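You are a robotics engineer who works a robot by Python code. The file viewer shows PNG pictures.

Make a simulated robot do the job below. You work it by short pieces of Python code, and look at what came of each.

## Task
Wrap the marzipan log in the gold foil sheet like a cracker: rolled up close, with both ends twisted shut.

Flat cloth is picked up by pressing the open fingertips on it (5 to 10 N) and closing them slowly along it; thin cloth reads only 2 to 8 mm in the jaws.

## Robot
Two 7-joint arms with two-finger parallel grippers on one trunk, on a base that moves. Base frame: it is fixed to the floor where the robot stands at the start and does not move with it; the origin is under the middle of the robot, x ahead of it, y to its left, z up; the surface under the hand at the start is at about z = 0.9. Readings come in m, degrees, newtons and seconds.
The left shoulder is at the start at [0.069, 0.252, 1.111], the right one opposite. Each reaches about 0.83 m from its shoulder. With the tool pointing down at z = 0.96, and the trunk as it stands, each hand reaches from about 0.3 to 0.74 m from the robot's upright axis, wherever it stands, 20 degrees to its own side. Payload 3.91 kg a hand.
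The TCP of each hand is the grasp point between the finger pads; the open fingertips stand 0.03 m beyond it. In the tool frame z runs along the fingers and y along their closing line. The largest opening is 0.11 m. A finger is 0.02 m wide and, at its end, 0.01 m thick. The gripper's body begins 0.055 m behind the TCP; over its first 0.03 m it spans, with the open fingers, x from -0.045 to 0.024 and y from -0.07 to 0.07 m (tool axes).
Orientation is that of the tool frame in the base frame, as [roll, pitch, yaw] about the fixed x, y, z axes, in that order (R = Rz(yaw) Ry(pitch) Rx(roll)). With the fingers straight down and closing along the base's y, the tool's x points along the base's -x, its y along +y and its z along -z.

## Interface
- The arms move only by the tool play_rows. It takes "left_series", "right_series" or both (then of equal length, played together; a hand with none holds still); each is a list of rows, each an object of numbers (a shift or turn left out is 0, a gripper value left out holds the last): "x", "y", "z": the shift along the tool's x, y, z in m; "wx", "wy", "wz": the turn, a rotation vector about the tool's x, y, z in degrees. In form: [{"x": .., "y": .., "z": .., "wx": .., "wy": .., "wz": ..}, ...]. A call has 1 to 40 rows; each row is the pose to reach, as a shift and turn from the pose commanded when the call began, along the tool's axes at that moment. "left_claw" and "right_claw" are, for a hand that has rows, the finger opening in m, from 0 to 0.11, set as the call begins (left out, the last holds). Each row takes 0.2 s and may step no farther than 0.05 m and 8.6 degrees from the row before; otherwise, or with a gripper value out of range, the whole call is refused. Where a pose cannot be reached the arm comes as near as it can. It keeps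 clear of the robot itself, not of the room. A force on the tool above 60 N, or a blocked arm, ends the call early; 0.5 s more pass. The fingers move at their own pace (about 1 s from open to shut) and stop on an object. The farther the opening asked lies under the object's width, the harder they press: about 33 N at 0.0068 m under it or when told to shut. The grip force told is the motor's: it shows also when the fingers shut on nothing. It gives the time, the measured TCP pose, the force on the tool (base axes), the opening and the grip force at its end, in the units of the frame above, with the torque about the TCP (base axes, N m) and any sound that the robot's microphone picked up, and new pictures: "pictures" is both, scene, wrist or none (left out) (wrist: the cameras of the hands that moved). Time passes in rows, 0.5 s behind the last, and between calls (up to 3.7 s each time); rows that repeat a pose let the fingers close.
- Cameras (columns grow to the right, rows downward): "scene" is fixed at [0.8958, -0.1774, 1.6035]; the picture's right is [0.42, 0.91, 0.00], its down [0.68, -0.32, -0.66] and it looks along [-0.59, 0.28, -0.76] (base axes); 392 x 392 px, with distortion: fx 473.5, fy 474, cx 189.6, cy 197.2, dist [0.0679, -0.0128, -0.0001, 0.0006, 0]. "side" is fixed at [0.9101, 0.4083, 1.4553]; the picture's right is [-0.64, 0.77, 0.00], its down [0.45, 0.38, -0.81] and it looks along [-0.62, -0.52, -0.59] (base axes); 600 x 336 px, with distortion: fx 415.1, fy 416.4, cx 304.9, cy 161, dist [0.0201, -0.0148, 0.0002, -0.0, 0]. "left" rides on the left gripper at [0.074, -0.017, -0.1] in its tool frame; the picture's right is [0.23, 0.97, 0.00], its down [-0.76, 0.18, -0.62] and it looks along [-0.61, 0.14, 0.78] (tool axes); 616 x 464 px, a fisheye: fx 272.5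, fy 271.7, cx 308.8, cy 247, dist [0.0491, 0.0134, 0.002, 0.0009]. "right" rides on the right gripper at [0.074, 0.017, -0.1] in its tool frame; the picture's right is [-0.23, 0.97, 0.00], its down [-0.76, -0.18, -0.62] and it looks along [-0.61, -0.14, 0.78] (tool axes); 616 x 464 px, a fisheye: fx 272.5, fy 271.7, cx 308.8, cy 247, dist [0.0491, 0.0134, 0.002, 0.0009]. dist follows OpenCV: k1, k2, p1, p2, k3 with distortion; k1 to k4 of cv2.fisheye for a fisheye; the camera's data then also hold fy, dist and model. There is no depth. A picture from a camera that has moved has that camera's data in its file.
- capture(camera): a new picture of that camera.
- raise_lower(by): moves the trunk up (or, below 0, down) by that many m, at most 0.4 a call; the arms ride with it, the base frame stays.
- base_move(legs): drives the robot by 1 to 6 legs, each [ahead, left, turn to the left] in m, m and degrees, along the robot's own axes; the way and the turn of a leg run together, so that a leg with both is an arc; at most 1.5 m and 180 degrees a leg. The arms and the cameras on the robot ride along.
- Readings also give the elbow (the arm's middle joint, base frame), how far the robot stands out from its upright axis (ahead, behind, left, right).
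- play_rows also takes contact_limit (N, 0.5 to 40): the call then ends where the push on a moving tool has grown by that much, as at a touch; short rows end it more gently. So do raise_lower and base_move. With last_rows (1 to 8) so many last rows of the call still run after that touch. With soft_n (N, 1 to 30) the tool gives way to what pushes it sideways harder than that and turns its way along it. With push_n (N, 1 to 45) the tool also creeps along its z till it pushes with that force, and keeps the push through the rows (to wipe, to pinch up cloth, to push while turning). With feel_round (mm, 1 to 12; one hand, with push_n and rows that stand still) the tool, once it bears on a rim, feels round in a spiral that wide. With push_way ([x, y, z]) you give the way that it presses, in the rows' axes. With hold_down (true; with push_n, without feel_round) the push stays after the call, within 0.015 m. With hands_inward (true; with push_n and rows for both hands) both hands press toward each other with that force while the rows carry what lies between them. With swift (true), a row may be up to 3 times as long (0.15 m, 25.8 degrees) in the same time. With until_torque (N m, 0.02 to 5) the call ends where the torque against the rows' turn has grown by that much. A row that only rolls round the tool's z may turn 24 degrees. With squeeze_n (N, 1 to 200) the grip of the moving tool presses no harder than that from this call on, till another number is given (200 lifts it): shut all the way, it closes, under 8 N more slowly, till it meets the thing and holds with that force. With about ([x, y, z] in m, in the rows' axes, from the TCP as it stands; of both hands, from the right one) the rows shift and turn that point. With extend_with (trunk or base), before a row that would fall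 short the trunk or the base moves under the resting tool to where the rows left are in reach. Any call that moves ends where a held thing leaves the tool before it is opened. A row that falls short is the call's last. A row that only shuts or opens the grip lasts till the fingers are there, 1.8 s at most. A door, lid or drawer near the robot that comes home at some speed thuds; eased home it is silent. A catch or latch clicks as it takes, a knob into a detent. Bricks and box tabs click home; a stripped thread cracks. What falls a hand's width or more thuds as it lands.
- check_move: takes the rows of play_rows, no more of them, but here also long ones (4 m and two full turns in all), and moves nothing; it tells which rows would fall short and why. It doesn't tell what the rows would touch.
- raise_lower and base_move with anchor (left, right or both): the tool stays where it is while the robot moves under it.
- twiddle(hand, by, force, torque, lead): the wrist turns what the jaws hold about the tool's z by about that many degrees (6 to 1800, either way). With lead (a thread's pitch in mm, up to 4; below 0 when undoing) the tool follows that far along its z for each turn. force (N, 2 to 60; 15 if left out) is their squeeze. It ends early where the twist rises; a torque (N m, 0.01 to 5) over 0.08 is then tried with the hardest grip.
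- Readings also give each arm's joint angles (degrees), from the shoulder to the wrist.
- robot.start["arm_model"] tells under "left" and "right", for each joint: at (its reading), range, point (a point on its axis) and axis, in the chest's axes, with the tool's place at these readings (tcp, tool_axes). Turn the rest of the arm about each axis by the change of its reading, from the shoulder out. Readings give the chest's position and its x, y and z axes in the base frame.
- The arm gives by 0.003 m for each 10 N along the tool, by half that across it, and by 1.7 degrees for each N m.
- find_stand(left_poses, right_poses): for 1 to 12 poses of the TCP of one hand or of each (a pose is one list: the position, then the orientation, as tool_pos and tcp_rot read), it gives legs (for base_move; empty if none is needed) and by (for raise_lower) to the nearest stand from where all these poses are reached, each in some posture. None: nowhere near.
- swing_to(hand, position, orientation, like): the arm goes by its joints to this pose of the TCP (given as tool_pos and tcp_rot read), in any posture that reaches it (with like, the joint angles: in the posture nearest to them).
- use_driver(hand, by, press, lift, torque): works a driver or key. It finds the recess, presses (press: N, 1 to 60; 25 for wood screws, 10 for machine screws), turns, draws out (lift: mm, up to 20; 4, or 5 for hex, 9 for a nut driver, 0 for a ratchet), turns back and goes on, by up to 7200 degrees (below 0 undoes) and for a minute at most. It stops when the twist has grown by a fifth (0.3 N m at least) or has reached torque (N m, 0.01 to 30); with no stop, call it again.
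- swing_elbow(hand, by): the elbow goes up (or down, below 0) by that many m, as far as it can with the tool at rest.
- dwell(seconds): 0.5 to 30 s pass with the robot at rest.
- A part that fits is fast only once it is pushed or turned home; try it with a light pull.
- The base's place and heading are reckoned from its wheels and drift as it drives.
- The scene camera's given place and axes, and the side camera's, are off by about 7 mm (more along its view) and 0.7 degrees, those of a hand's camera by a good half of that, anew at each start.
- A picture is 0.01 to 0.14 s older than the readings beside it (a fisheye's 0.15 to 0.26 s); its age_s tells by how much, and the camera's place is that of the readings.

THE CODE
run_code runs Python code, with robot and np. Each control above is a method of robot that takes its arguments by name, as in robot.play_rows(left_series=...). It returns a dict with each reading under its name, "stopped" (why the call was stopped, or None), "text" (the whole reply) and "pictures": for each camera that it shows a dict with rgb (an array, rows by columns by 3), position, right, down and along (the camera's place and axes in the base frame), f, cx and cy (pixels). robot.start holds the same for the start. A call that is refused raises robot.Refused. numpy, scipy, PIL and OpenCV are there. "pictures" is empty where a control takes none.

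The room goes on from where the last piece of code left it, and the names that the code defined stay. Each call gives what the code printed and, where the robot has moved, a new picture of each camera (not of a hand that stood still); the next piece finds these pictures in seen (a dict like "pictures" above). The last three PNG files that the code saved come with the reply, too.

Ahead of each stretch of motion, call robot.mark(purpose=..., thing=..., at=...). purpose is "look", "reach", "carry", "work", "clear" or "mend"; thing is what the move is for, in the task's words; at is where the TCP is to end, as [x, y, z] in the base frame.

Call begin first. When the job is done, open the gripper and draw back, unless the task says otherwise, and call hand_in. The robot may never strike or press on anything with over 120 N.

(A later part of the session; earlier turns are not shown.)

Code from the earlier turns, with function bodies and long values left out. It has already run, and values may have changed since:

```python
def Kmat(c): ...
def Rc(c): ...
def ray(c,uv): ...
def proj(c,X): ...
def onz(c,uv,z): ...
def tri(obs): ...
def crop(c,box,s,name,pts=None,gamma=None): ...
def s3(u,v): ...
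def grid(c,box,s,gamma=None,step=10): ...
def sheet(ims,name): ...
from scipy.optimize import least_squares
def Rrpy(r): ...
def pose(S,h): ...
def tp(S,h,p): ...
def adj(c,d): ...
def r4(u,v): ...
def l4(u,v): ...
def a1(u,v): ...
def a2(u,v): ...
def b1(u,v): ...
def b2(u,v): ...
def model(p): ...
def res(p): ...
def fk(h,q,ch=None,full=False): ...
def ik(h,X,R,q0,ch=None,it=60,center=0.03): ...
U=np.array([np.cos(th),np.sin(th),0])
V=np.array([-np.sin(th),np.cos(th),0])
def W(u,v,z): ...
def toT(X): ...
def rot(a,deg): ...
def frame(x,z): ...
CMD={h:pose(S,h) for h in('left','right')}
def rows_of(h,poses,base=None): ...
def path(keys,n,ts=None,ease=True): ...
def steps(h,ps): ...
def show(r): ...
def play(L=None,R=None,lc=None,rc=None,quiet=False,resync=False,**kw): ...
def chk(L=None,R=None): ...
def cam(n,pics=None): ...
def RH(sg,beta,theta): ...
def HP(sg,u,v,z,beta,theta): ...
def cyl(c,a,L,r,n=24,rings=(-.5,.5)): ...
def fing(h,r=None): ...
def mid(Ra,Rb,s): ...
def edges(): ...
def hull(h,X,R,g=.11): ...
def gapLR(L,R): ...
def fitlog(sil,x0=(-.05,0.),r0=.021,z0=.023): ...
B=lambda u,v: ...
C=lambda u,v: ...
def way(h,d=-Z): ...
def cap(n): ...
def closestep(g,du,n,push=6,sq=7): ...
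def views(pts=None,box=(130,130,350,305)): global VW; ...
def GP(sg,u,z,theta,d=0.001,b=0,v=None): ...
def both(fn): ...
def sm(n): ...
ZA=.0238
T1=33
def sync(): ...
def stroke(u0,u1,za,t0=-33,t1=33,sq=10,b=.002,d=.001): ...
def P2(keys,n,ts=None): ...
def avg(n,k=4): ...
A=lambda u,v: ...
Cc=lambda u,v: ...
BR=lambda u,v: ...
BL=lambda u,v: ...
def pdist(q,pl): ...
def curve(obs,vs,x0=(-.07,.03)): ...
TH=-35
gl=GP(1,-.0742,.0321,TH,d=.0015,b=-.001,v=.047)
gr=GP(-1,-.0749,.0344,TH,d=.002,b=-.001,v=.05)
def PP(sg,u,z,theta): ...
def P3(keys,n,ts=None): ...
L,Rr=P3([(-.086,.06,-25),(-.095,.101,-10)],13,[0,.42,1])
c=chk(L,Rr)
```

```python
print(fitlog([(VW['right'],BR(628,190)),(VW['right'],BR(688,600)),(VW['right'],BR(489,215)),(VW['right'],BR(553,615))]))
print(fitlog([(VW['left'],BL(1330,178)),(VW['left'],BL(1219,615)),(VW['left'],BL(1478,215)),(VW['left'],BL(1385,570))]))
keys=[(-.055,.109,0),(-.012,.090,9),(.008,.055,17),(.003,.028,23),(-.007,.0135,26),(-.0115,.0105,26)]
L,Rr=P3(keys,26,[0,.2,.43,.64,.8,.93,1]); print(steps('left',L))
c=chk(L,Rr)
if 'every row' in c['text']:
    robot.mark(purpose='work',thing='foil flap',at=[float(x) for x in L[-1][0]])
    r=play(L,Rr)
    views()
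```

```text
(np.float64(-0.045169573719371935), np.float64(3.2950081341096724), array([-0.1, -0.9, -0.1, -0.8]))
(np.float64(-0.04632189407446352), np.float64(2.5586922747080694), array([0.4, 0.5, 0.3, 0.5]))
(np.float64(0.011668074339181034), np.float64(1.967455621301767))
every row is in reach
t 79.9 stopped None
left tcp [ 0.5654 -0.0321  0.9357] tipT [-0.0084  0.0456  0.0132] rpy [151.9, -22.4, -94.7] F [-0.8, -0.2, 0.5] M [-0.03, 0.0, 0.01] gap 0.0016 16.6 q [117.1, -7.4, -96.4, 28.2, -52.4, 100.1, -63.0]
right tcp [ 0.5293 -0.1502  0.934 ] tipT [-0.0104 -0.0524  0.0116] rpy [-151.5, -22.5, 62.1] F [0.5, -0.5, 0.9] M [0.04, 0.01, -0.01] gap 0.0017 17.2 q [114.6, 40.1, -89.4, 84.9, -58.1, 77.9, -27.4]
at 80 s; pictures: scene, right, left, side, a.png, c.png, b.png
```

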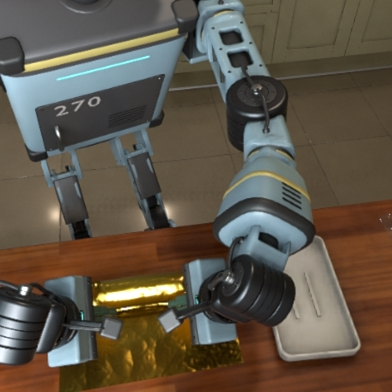

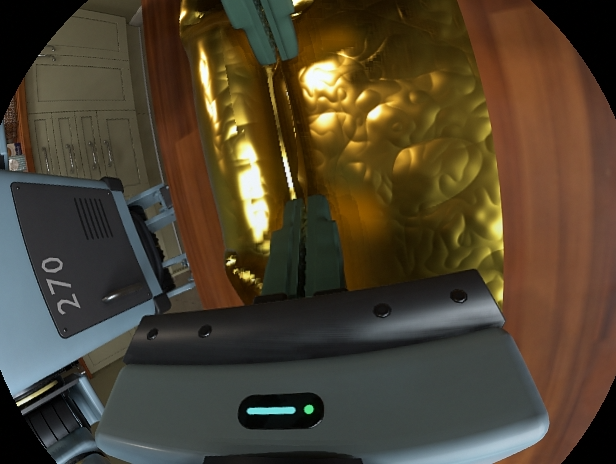

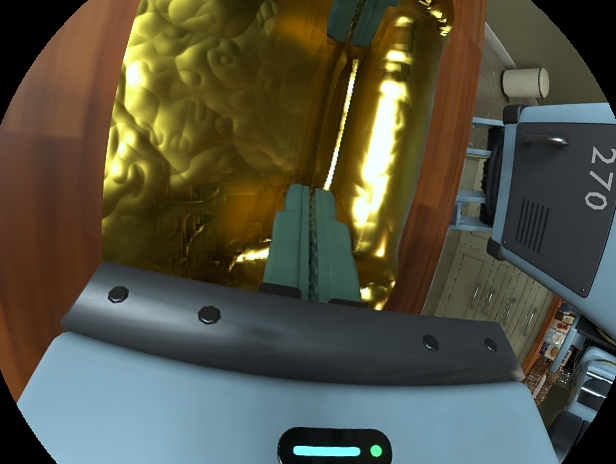

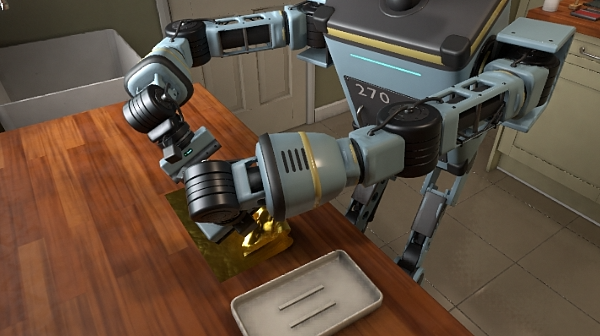

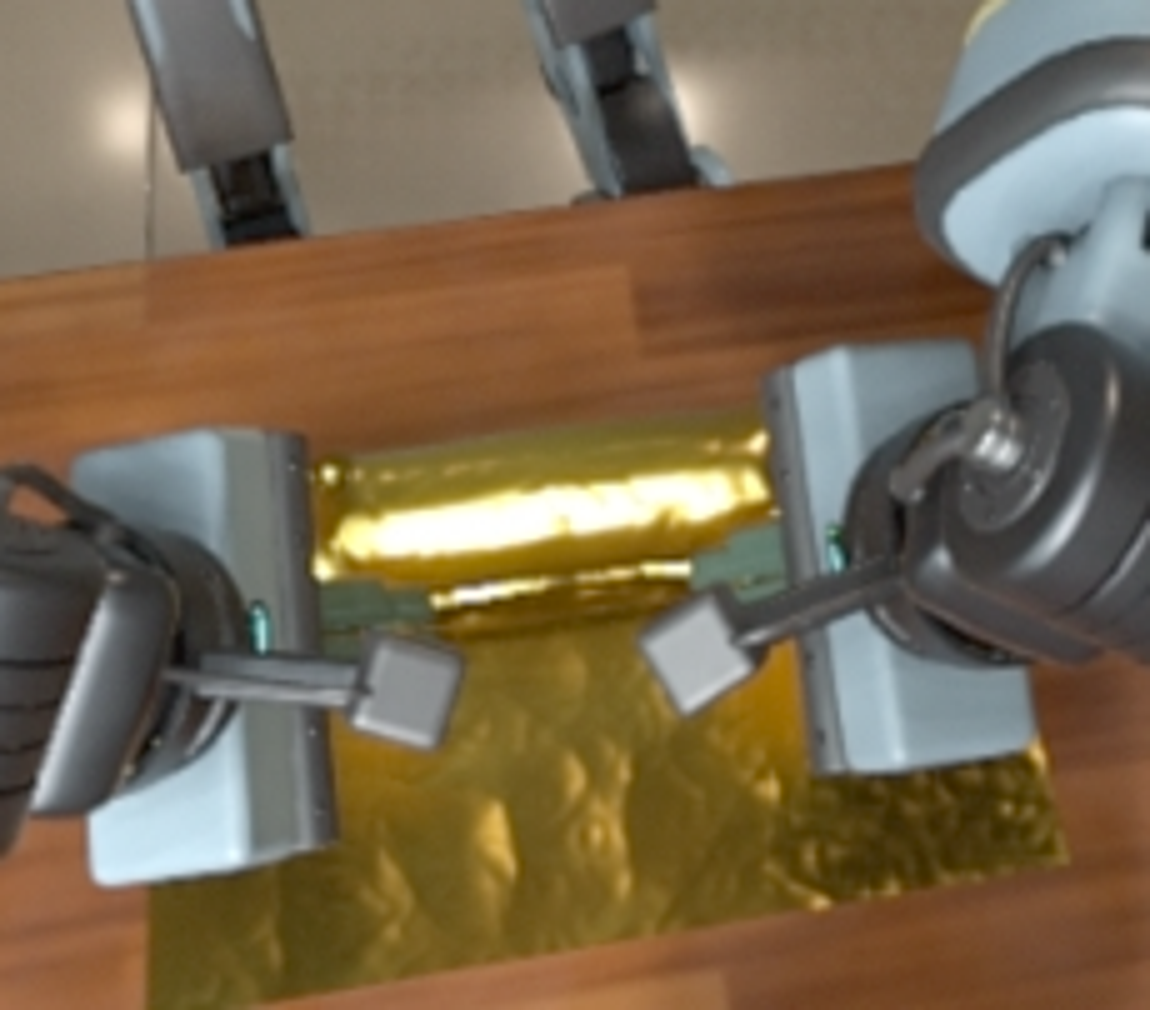

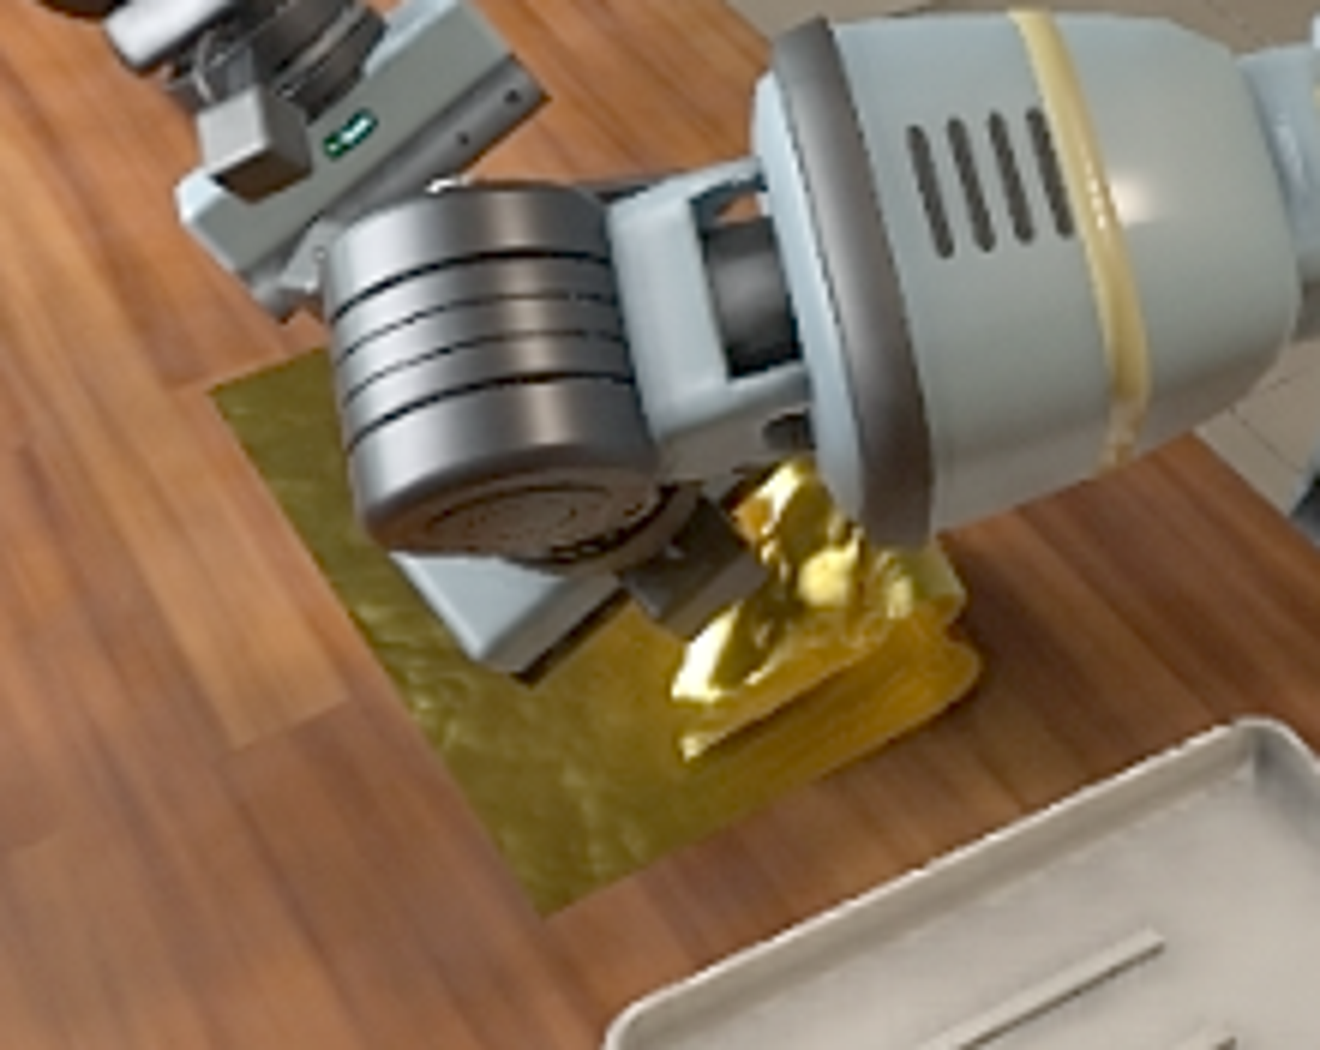

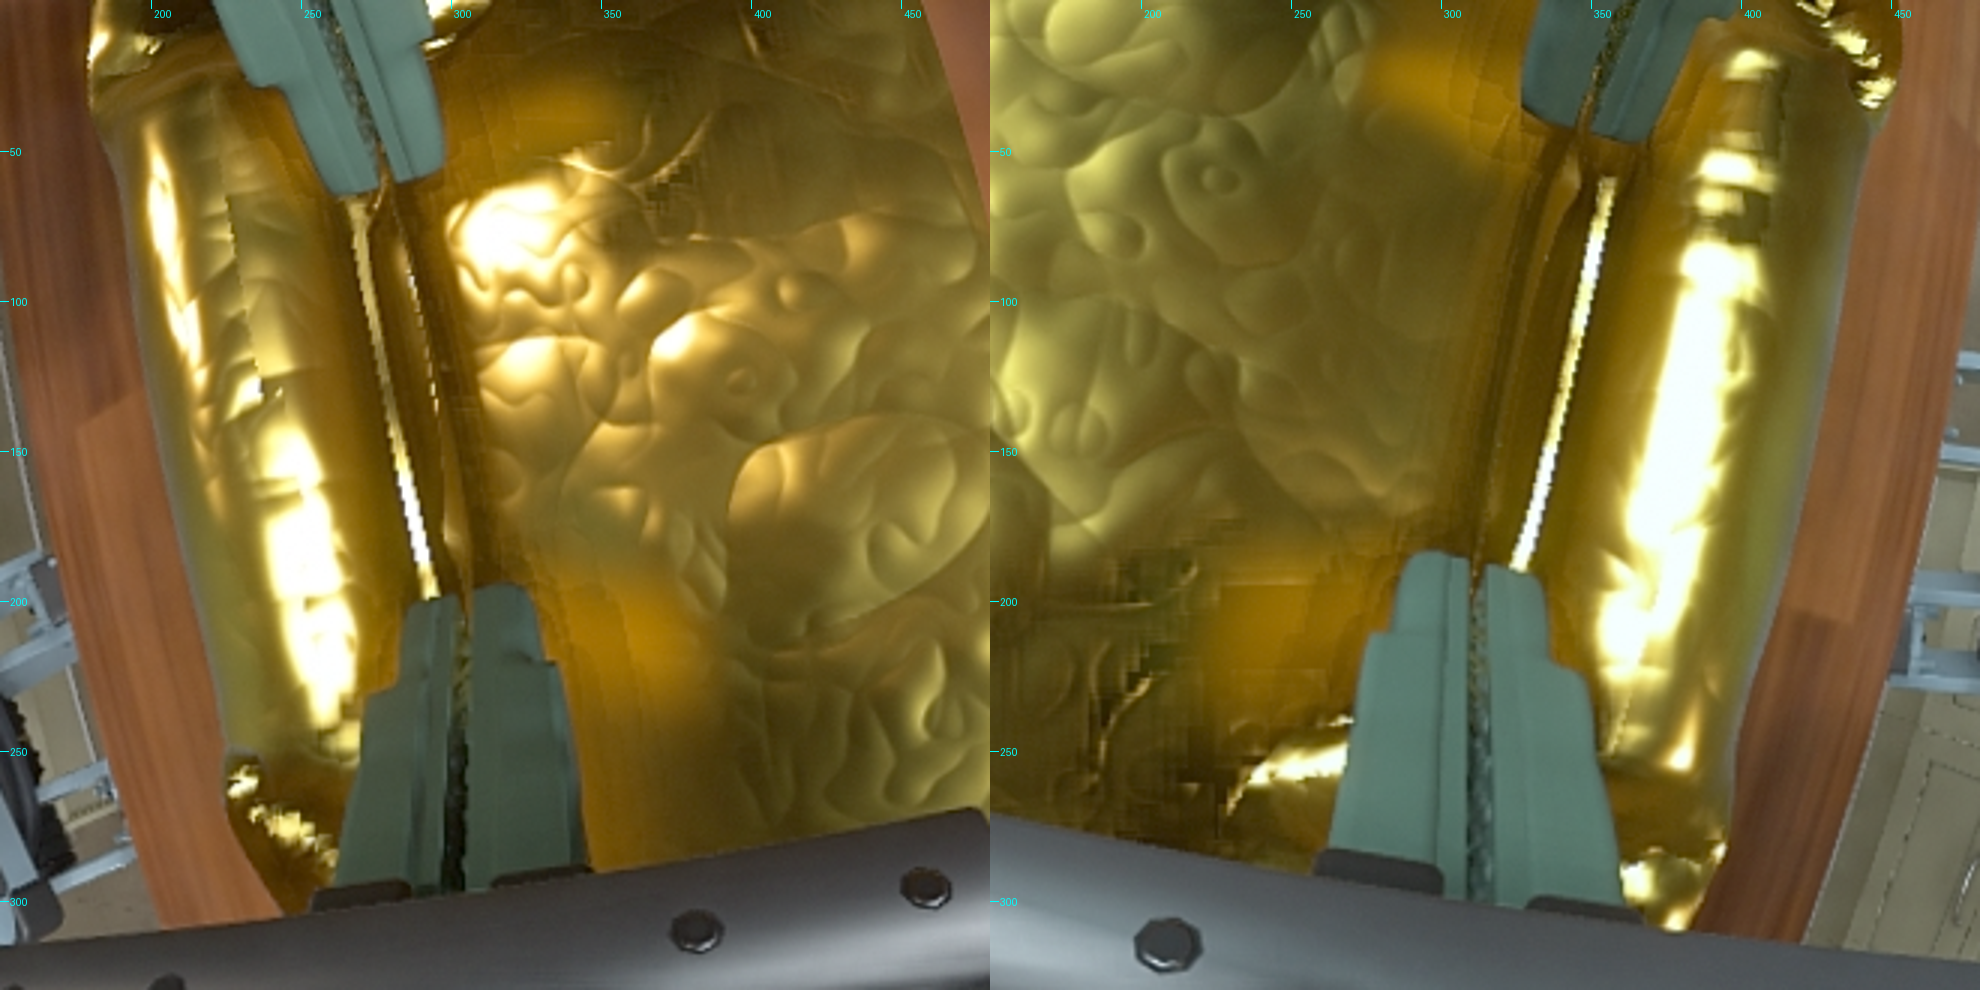

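```python
robot.mark(purpose='reach',thing='marzipan log in the foil',at=[float(x) for x in GP(1,-.043,ZA,-33,d=-.015)[0]])
L,Rr=P3([(-.0095,.0125,26),(.001,.034,22),(-.003,.056,10)],7,[0,.2,.6,1])
r=play(L,Rr,lc=.009,rc=.009)
L,Rr=P2([(-.043,ZA,-10,dict(d=-.037,b=.012)),(-.043,ZA,-33,dict(d=-.02,b=.002))],9,[0,.45,1]); print(steps('left',L))
r=play(L,Rr,lc=.062,rc=.062)
views()
```

```text
t 82.3 stopped None
left tcp [ 0.5646 -0.0298  0.9836] tipT [-0.0026  0.0476  0.0588] rpy [169.4, -24.8, -101.8] F [-0.6, -0.2, 0.2] M [0.04, 0.01, 0.02] gap 0.0091 0.0 q [125.2, 6.6, -97.0, 58.3, -54.6, 81.7, -55.3]
right tcp [ 0.5308 -0.149   0.9835] tipT [-0.0022 -0.0509  0.0587] rpy [-168.8, -24.6, 69.3] F [-0.2, -0.9, -0.5] M [-0.01, 0.04, 0.0] gap 0.0091 0.1 q [121.5, 43.8, -89.0, 96.6, -69.0, 73.1, -21.1]
(np.float64(0.013115004290785695), np.float64(6.2856271909769825))
t 84.4 stopped None
left tcp [ 0.4956 -0.011   0.9649] tipT [-0.0545  0.0464  0.0442] rpy [-143.9, -20.8, -120.7] F [-0.9, 0.4, 0.0] M [-0.01, 0.0, -0.03] gap 0.0614 0.2 q [131.5, 28.4, -108.5, 115.1, -111.7, 40.1, -13.9]
right tcp [ 0.4627 -0.124   0.9663] tipT [-0.055  -0.0458  0.0455] rpy [144.5, -20.9, 88.1] F [-0.2, -0.2, 0.2] M [0.01, 0.02, 0.03] gap 0.0619 0.0 q [124.1, 48.0, -99.8, 136.4, -129.6, 68.1, 16.7]
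at 84 s; pictures: scene, right, left, side, a.png, c.png, b.png
```

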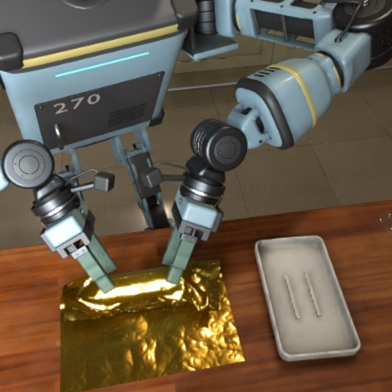

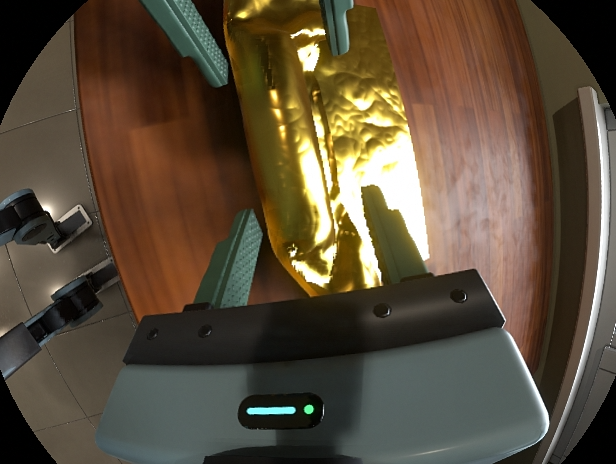

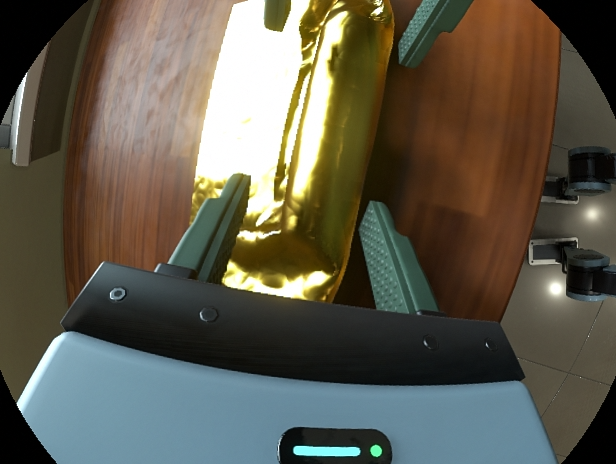

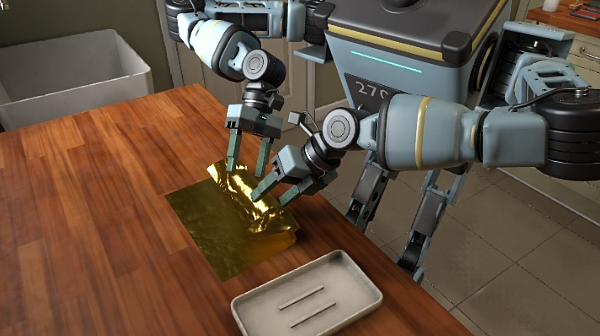

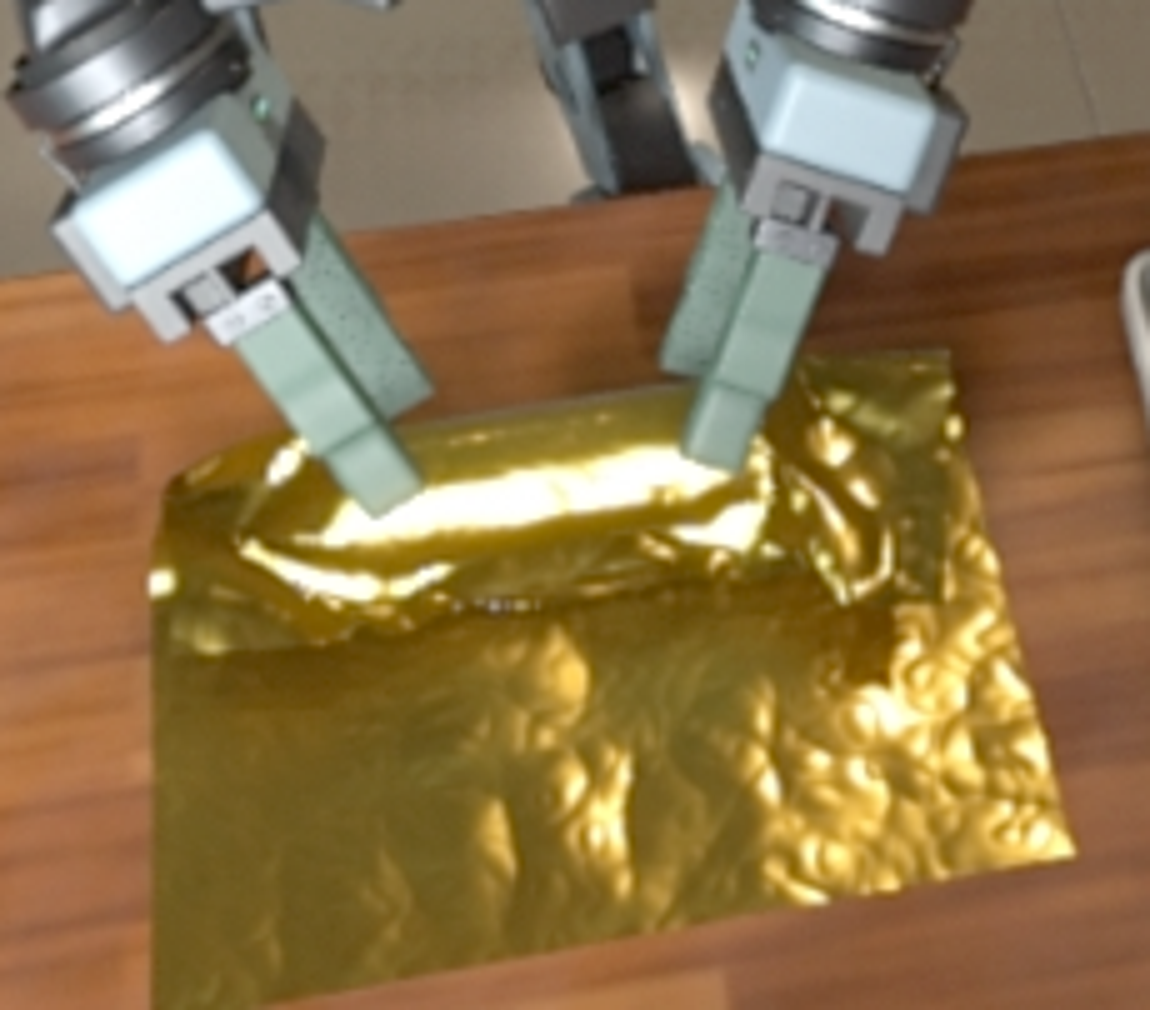

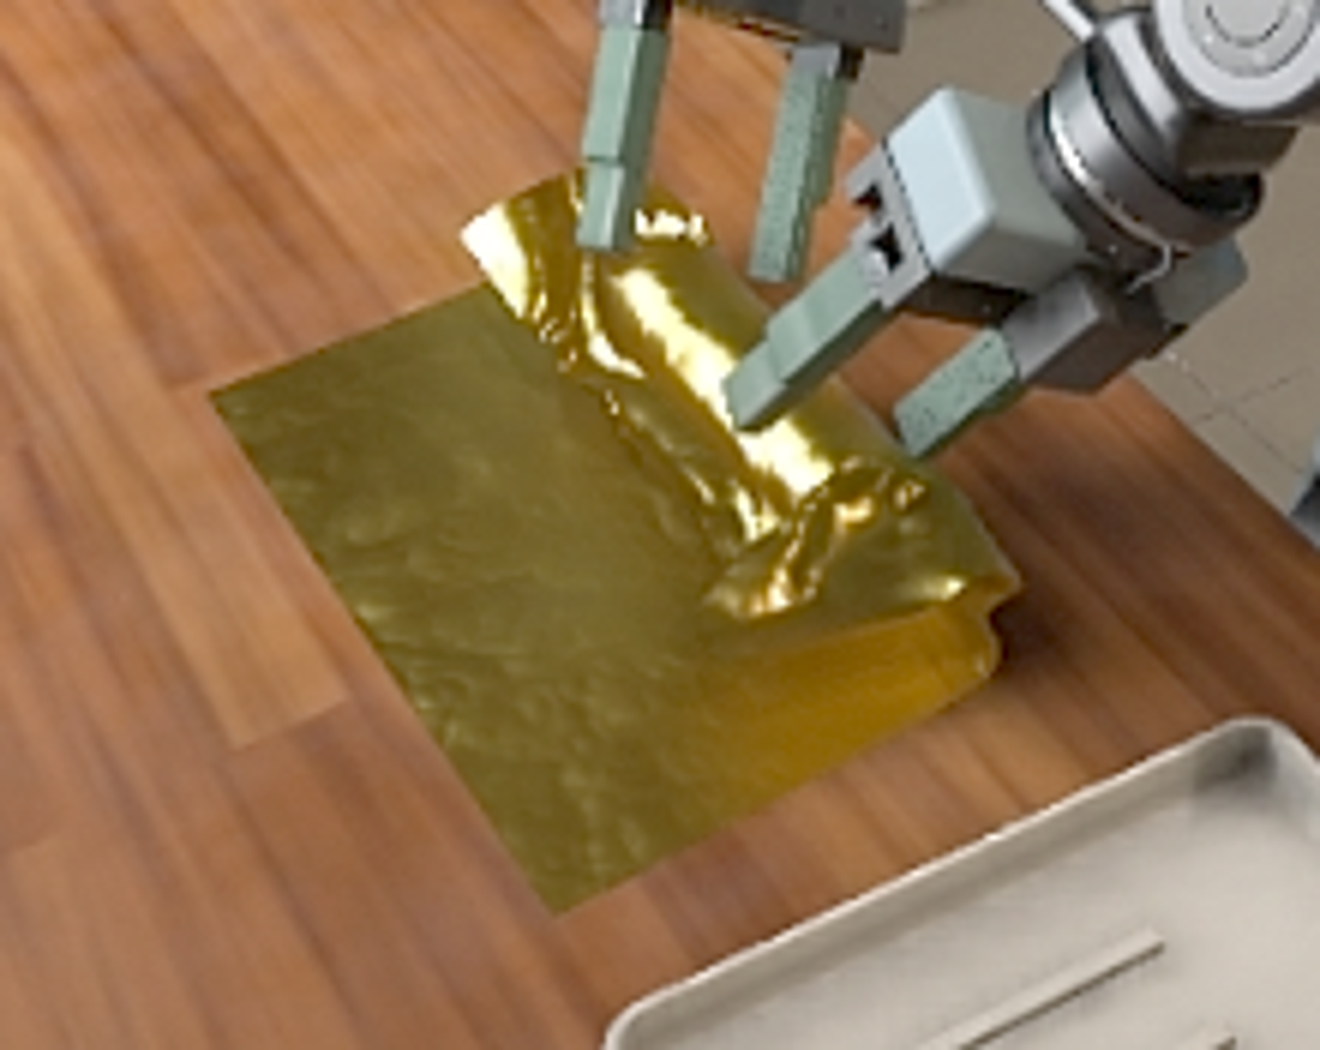

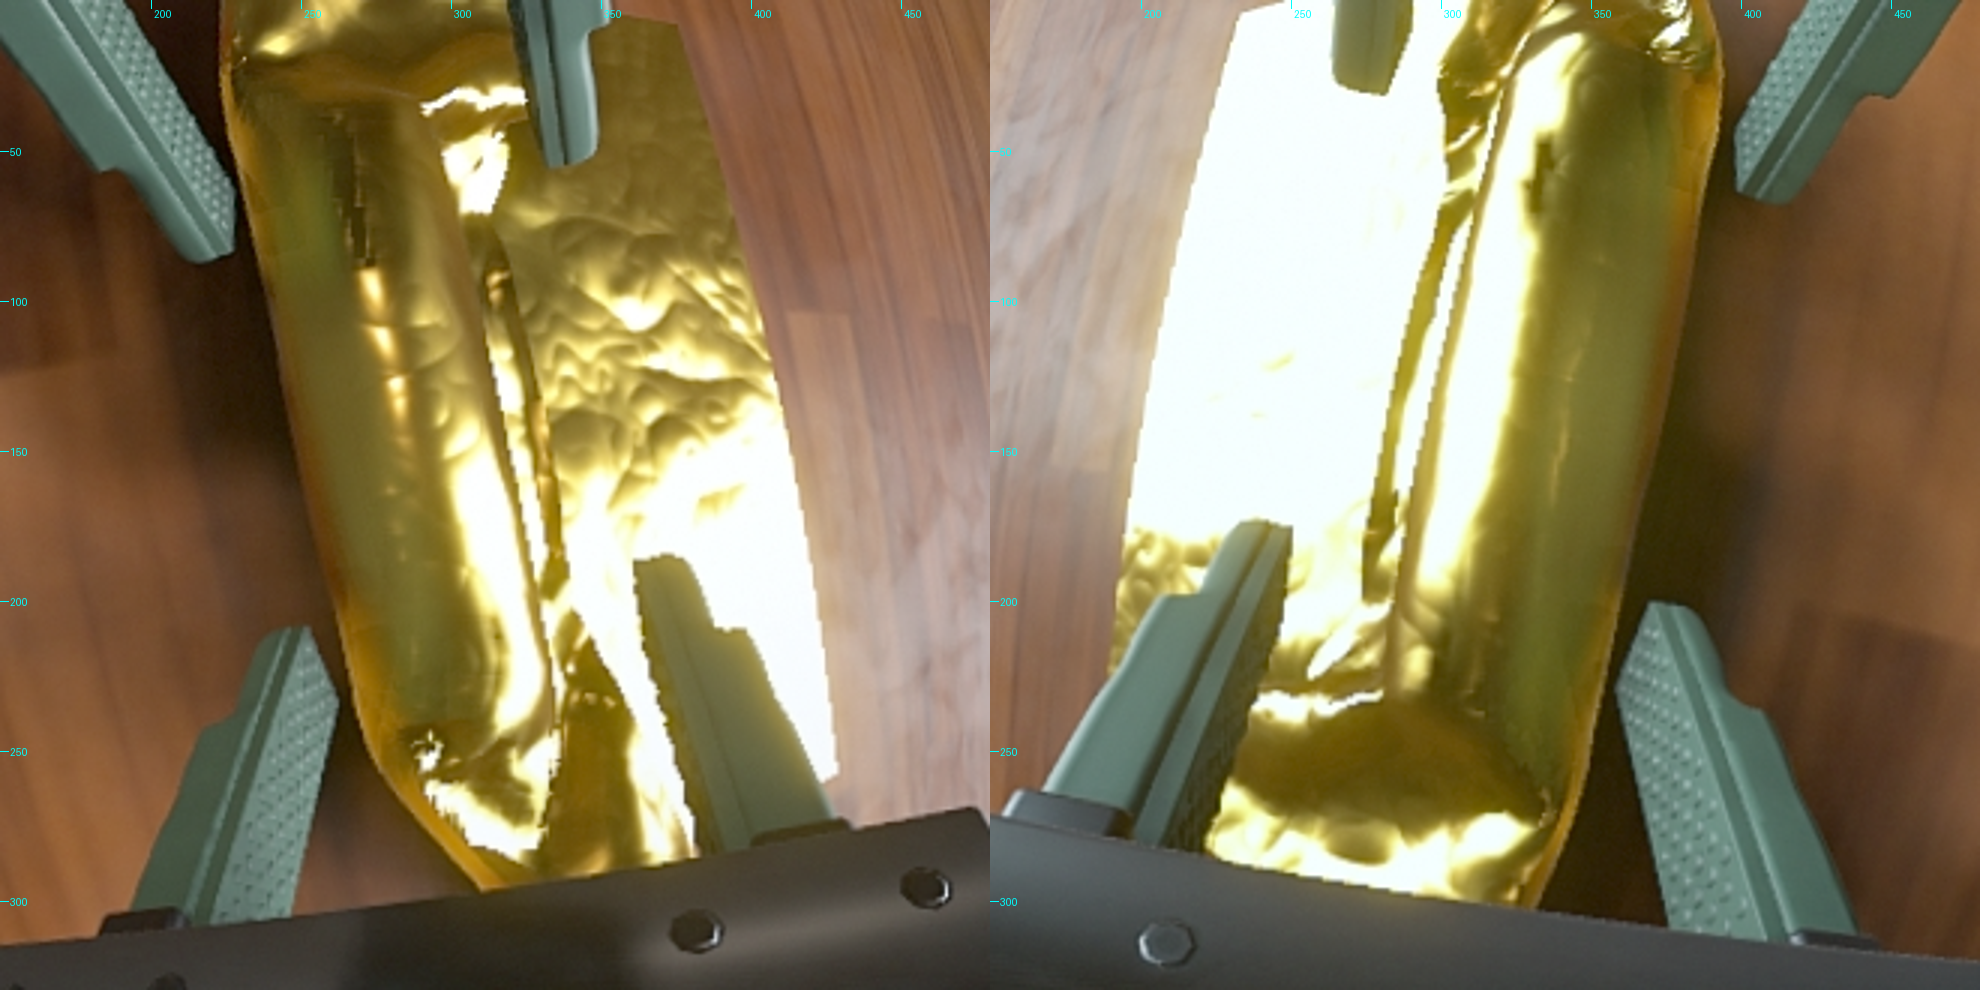

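```python
def fitroll(sil,x0=(-.045,0.,.025,.024)):
    def rs(x):
        a=V*np.cos(x[1])+U*np.sin(x[1]); c=W(x[0],0,x[2]); o=[]
        for n,uv in sil:
            cm=VW[n]; d=ray(cm,uv); m=np.cross(d,a); m/=np.linalg.norm(m); o.append(abs((c-cm['position'])@m)-x[3])
        return o+[.3*(x[2]-x[3]-.002)]
    f=least_squares(rs,x0); return 'u %.4f skew %.1f z %.4f r %.4f'%(f.x[0],np.degrees(f.x[1]),f.x[2],f.x[3]),np.round(f.fun*1000,1)
print(fitroll([('right',BR(250,210)),('right',BR(340,640)),('right',BR(466,220)),('right',BR(547,640)),('left',BL(1708,190)),('left',BL(1622,580)),('left',BL(1476,200)),('left',BL(1397,590)),('scene',A(450,415)),('scene',A(660,388))]))
print([toT(onz(VW['side'],Cc(*q),.9)) for q in((208,396),(558,914))])
```

```text
('u -0.0529 skew 0.5 z 0.0240 r 0.0221', array([ 0.4,  0. ,  0.8, -0.3,  0. , -0.5,  0.4, -0.8,  0. , -0. , -0. ]))
[array([ 0.0929, -0.1249,  0.002 ]), array([0.085 , 0.1408, 0.002 ])]
at 84 s; pictures: none, as the robot has not moved
```

```python
UA=-.053; ZA=.0243
robot.mark(purpose='work',thing='marzipan log in the foil',at=[float(x) for x in GP(1,UA,ZA,T1)[0]])
L,Rr=P2([(UA,ZA,-33,dict(d=-.009,b=.003)),(UA,ZA,-33,dict(b=.0035))],4,[0,.5,1])
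r=play(L,Rr,lc=.057,rc=.057,quiet=True)
r=stroke(UA,UA,ZA,t1=35,b=.001)
def back(ua,za,t1=35,g=.059,t0=-33):
    L,Rr=P2([(ua,za,t1-3,dict(d=-.006,b=-.002)),(ua,za,0,dict(d=-.012,b=0)),(ua,za,t0+3,dict(d=-.005,b=.003)),(ua,za,t0,dict(b=.004))],13,[0,.14,.5,.87,1])
    return play(L,Rr,lc=g,rc=g)
r=back(UA,ZA)
views()
```

```text
t 88.9 stopped None
left tcp [ 0.5282 -0.0197  0.9475] tipT [-0.0513  0.0472  0.0272] rpy [142.6, -20.5, -91.4] F [2.0, -0.7, 0.9] M [0.05, -0.01, 0.07] gap 0.0447 9.3 q [117.6, -1.4, -99.5, 41.3, -44.7, 101.0, -54.4]
right tcp [ 0.4945 -0.1351  0.9478] tipT [-0.0519 -0.0477  0.0277] rpy [-141.9, -20.3, 59.1] F [-0.4, 0.5, 0.5] M [0.02, -0.02, 0.03] gap 0.0443 9.2 q [114.2, 40.5, -91.1, 87.9, -50.5, 79.2, -24.1]
Traceback (most recent call last):
  File "code41", line 10, in <module>
    r=back(UA,ZA)
  File "code41", line 9, in back
    return play(L,Rr,lc=g,rc=g)
  File "code6", line 32, in play
    r=robot.play_rows(**a); ST['r']=r
Refused: row 6 steps farther than a row can; nothing moved
at 89 s; pictures: scene, right, left, side
```

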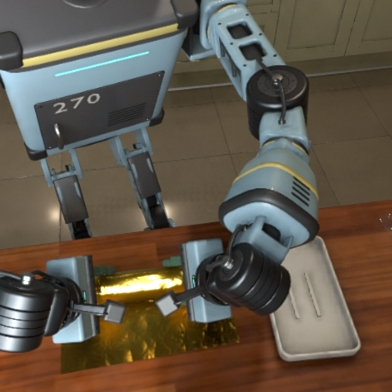

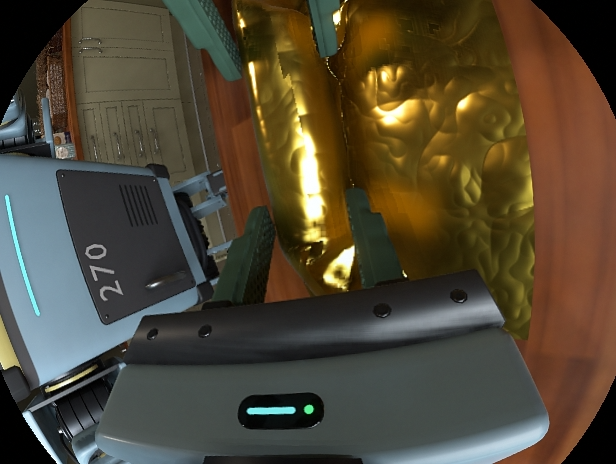

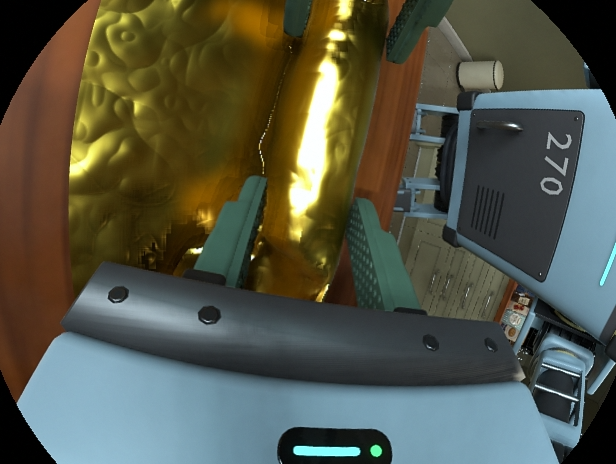

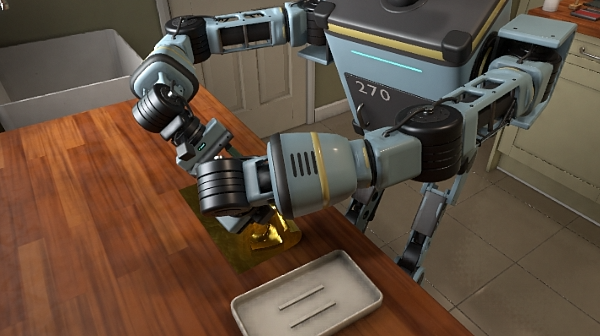

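```python
def back(ua,za,t1=35,g=.059,t0=-33):
    L,Rr=P2([(ua,za,t1-5,dict(d=-.007,b=-.002)),(ua,za,0,dict(d=-.012,b=0)),(ua,za,t0+5,dict(d=-.006,b=.003)),(ua,za,t0,dict(b=.004))],14,[0,.13,.5,.87,1])
    return play(L,Rr,lc=g,rc=g)
r=back(UA,ZA)
views()
```

```text
t 92.2 stopped None
left tcp [ 0.4993 -0.0121  0.9495] tipT [-0.0508  0.0463  0.0288] rpy [-144.1, -21.1, -120.5] F [-0.1, -1.2, -0.9] M [0.01, -0.01, -0.02] gap 0.0587 0.1 q [133.5, 26.5, -113.4, 113.9, -113.1, 35.7, -11.2]
right tcp [ 0.4649 -0.126   0.9485] tipT [-0.0524 -0.0471  0.0276] rpy [144.7, -20.8, 88.2] F [0.0, 0.2, 0.6] M [0.03, 0.02, 0.02] gap 0.0593 0.0 q [123.7, 48.0, -102.5, 135.6, -132.0, 65.9, 17.2]
at 92 s; pictures: scene, right, left, side, a.png, c.png, b.png
```

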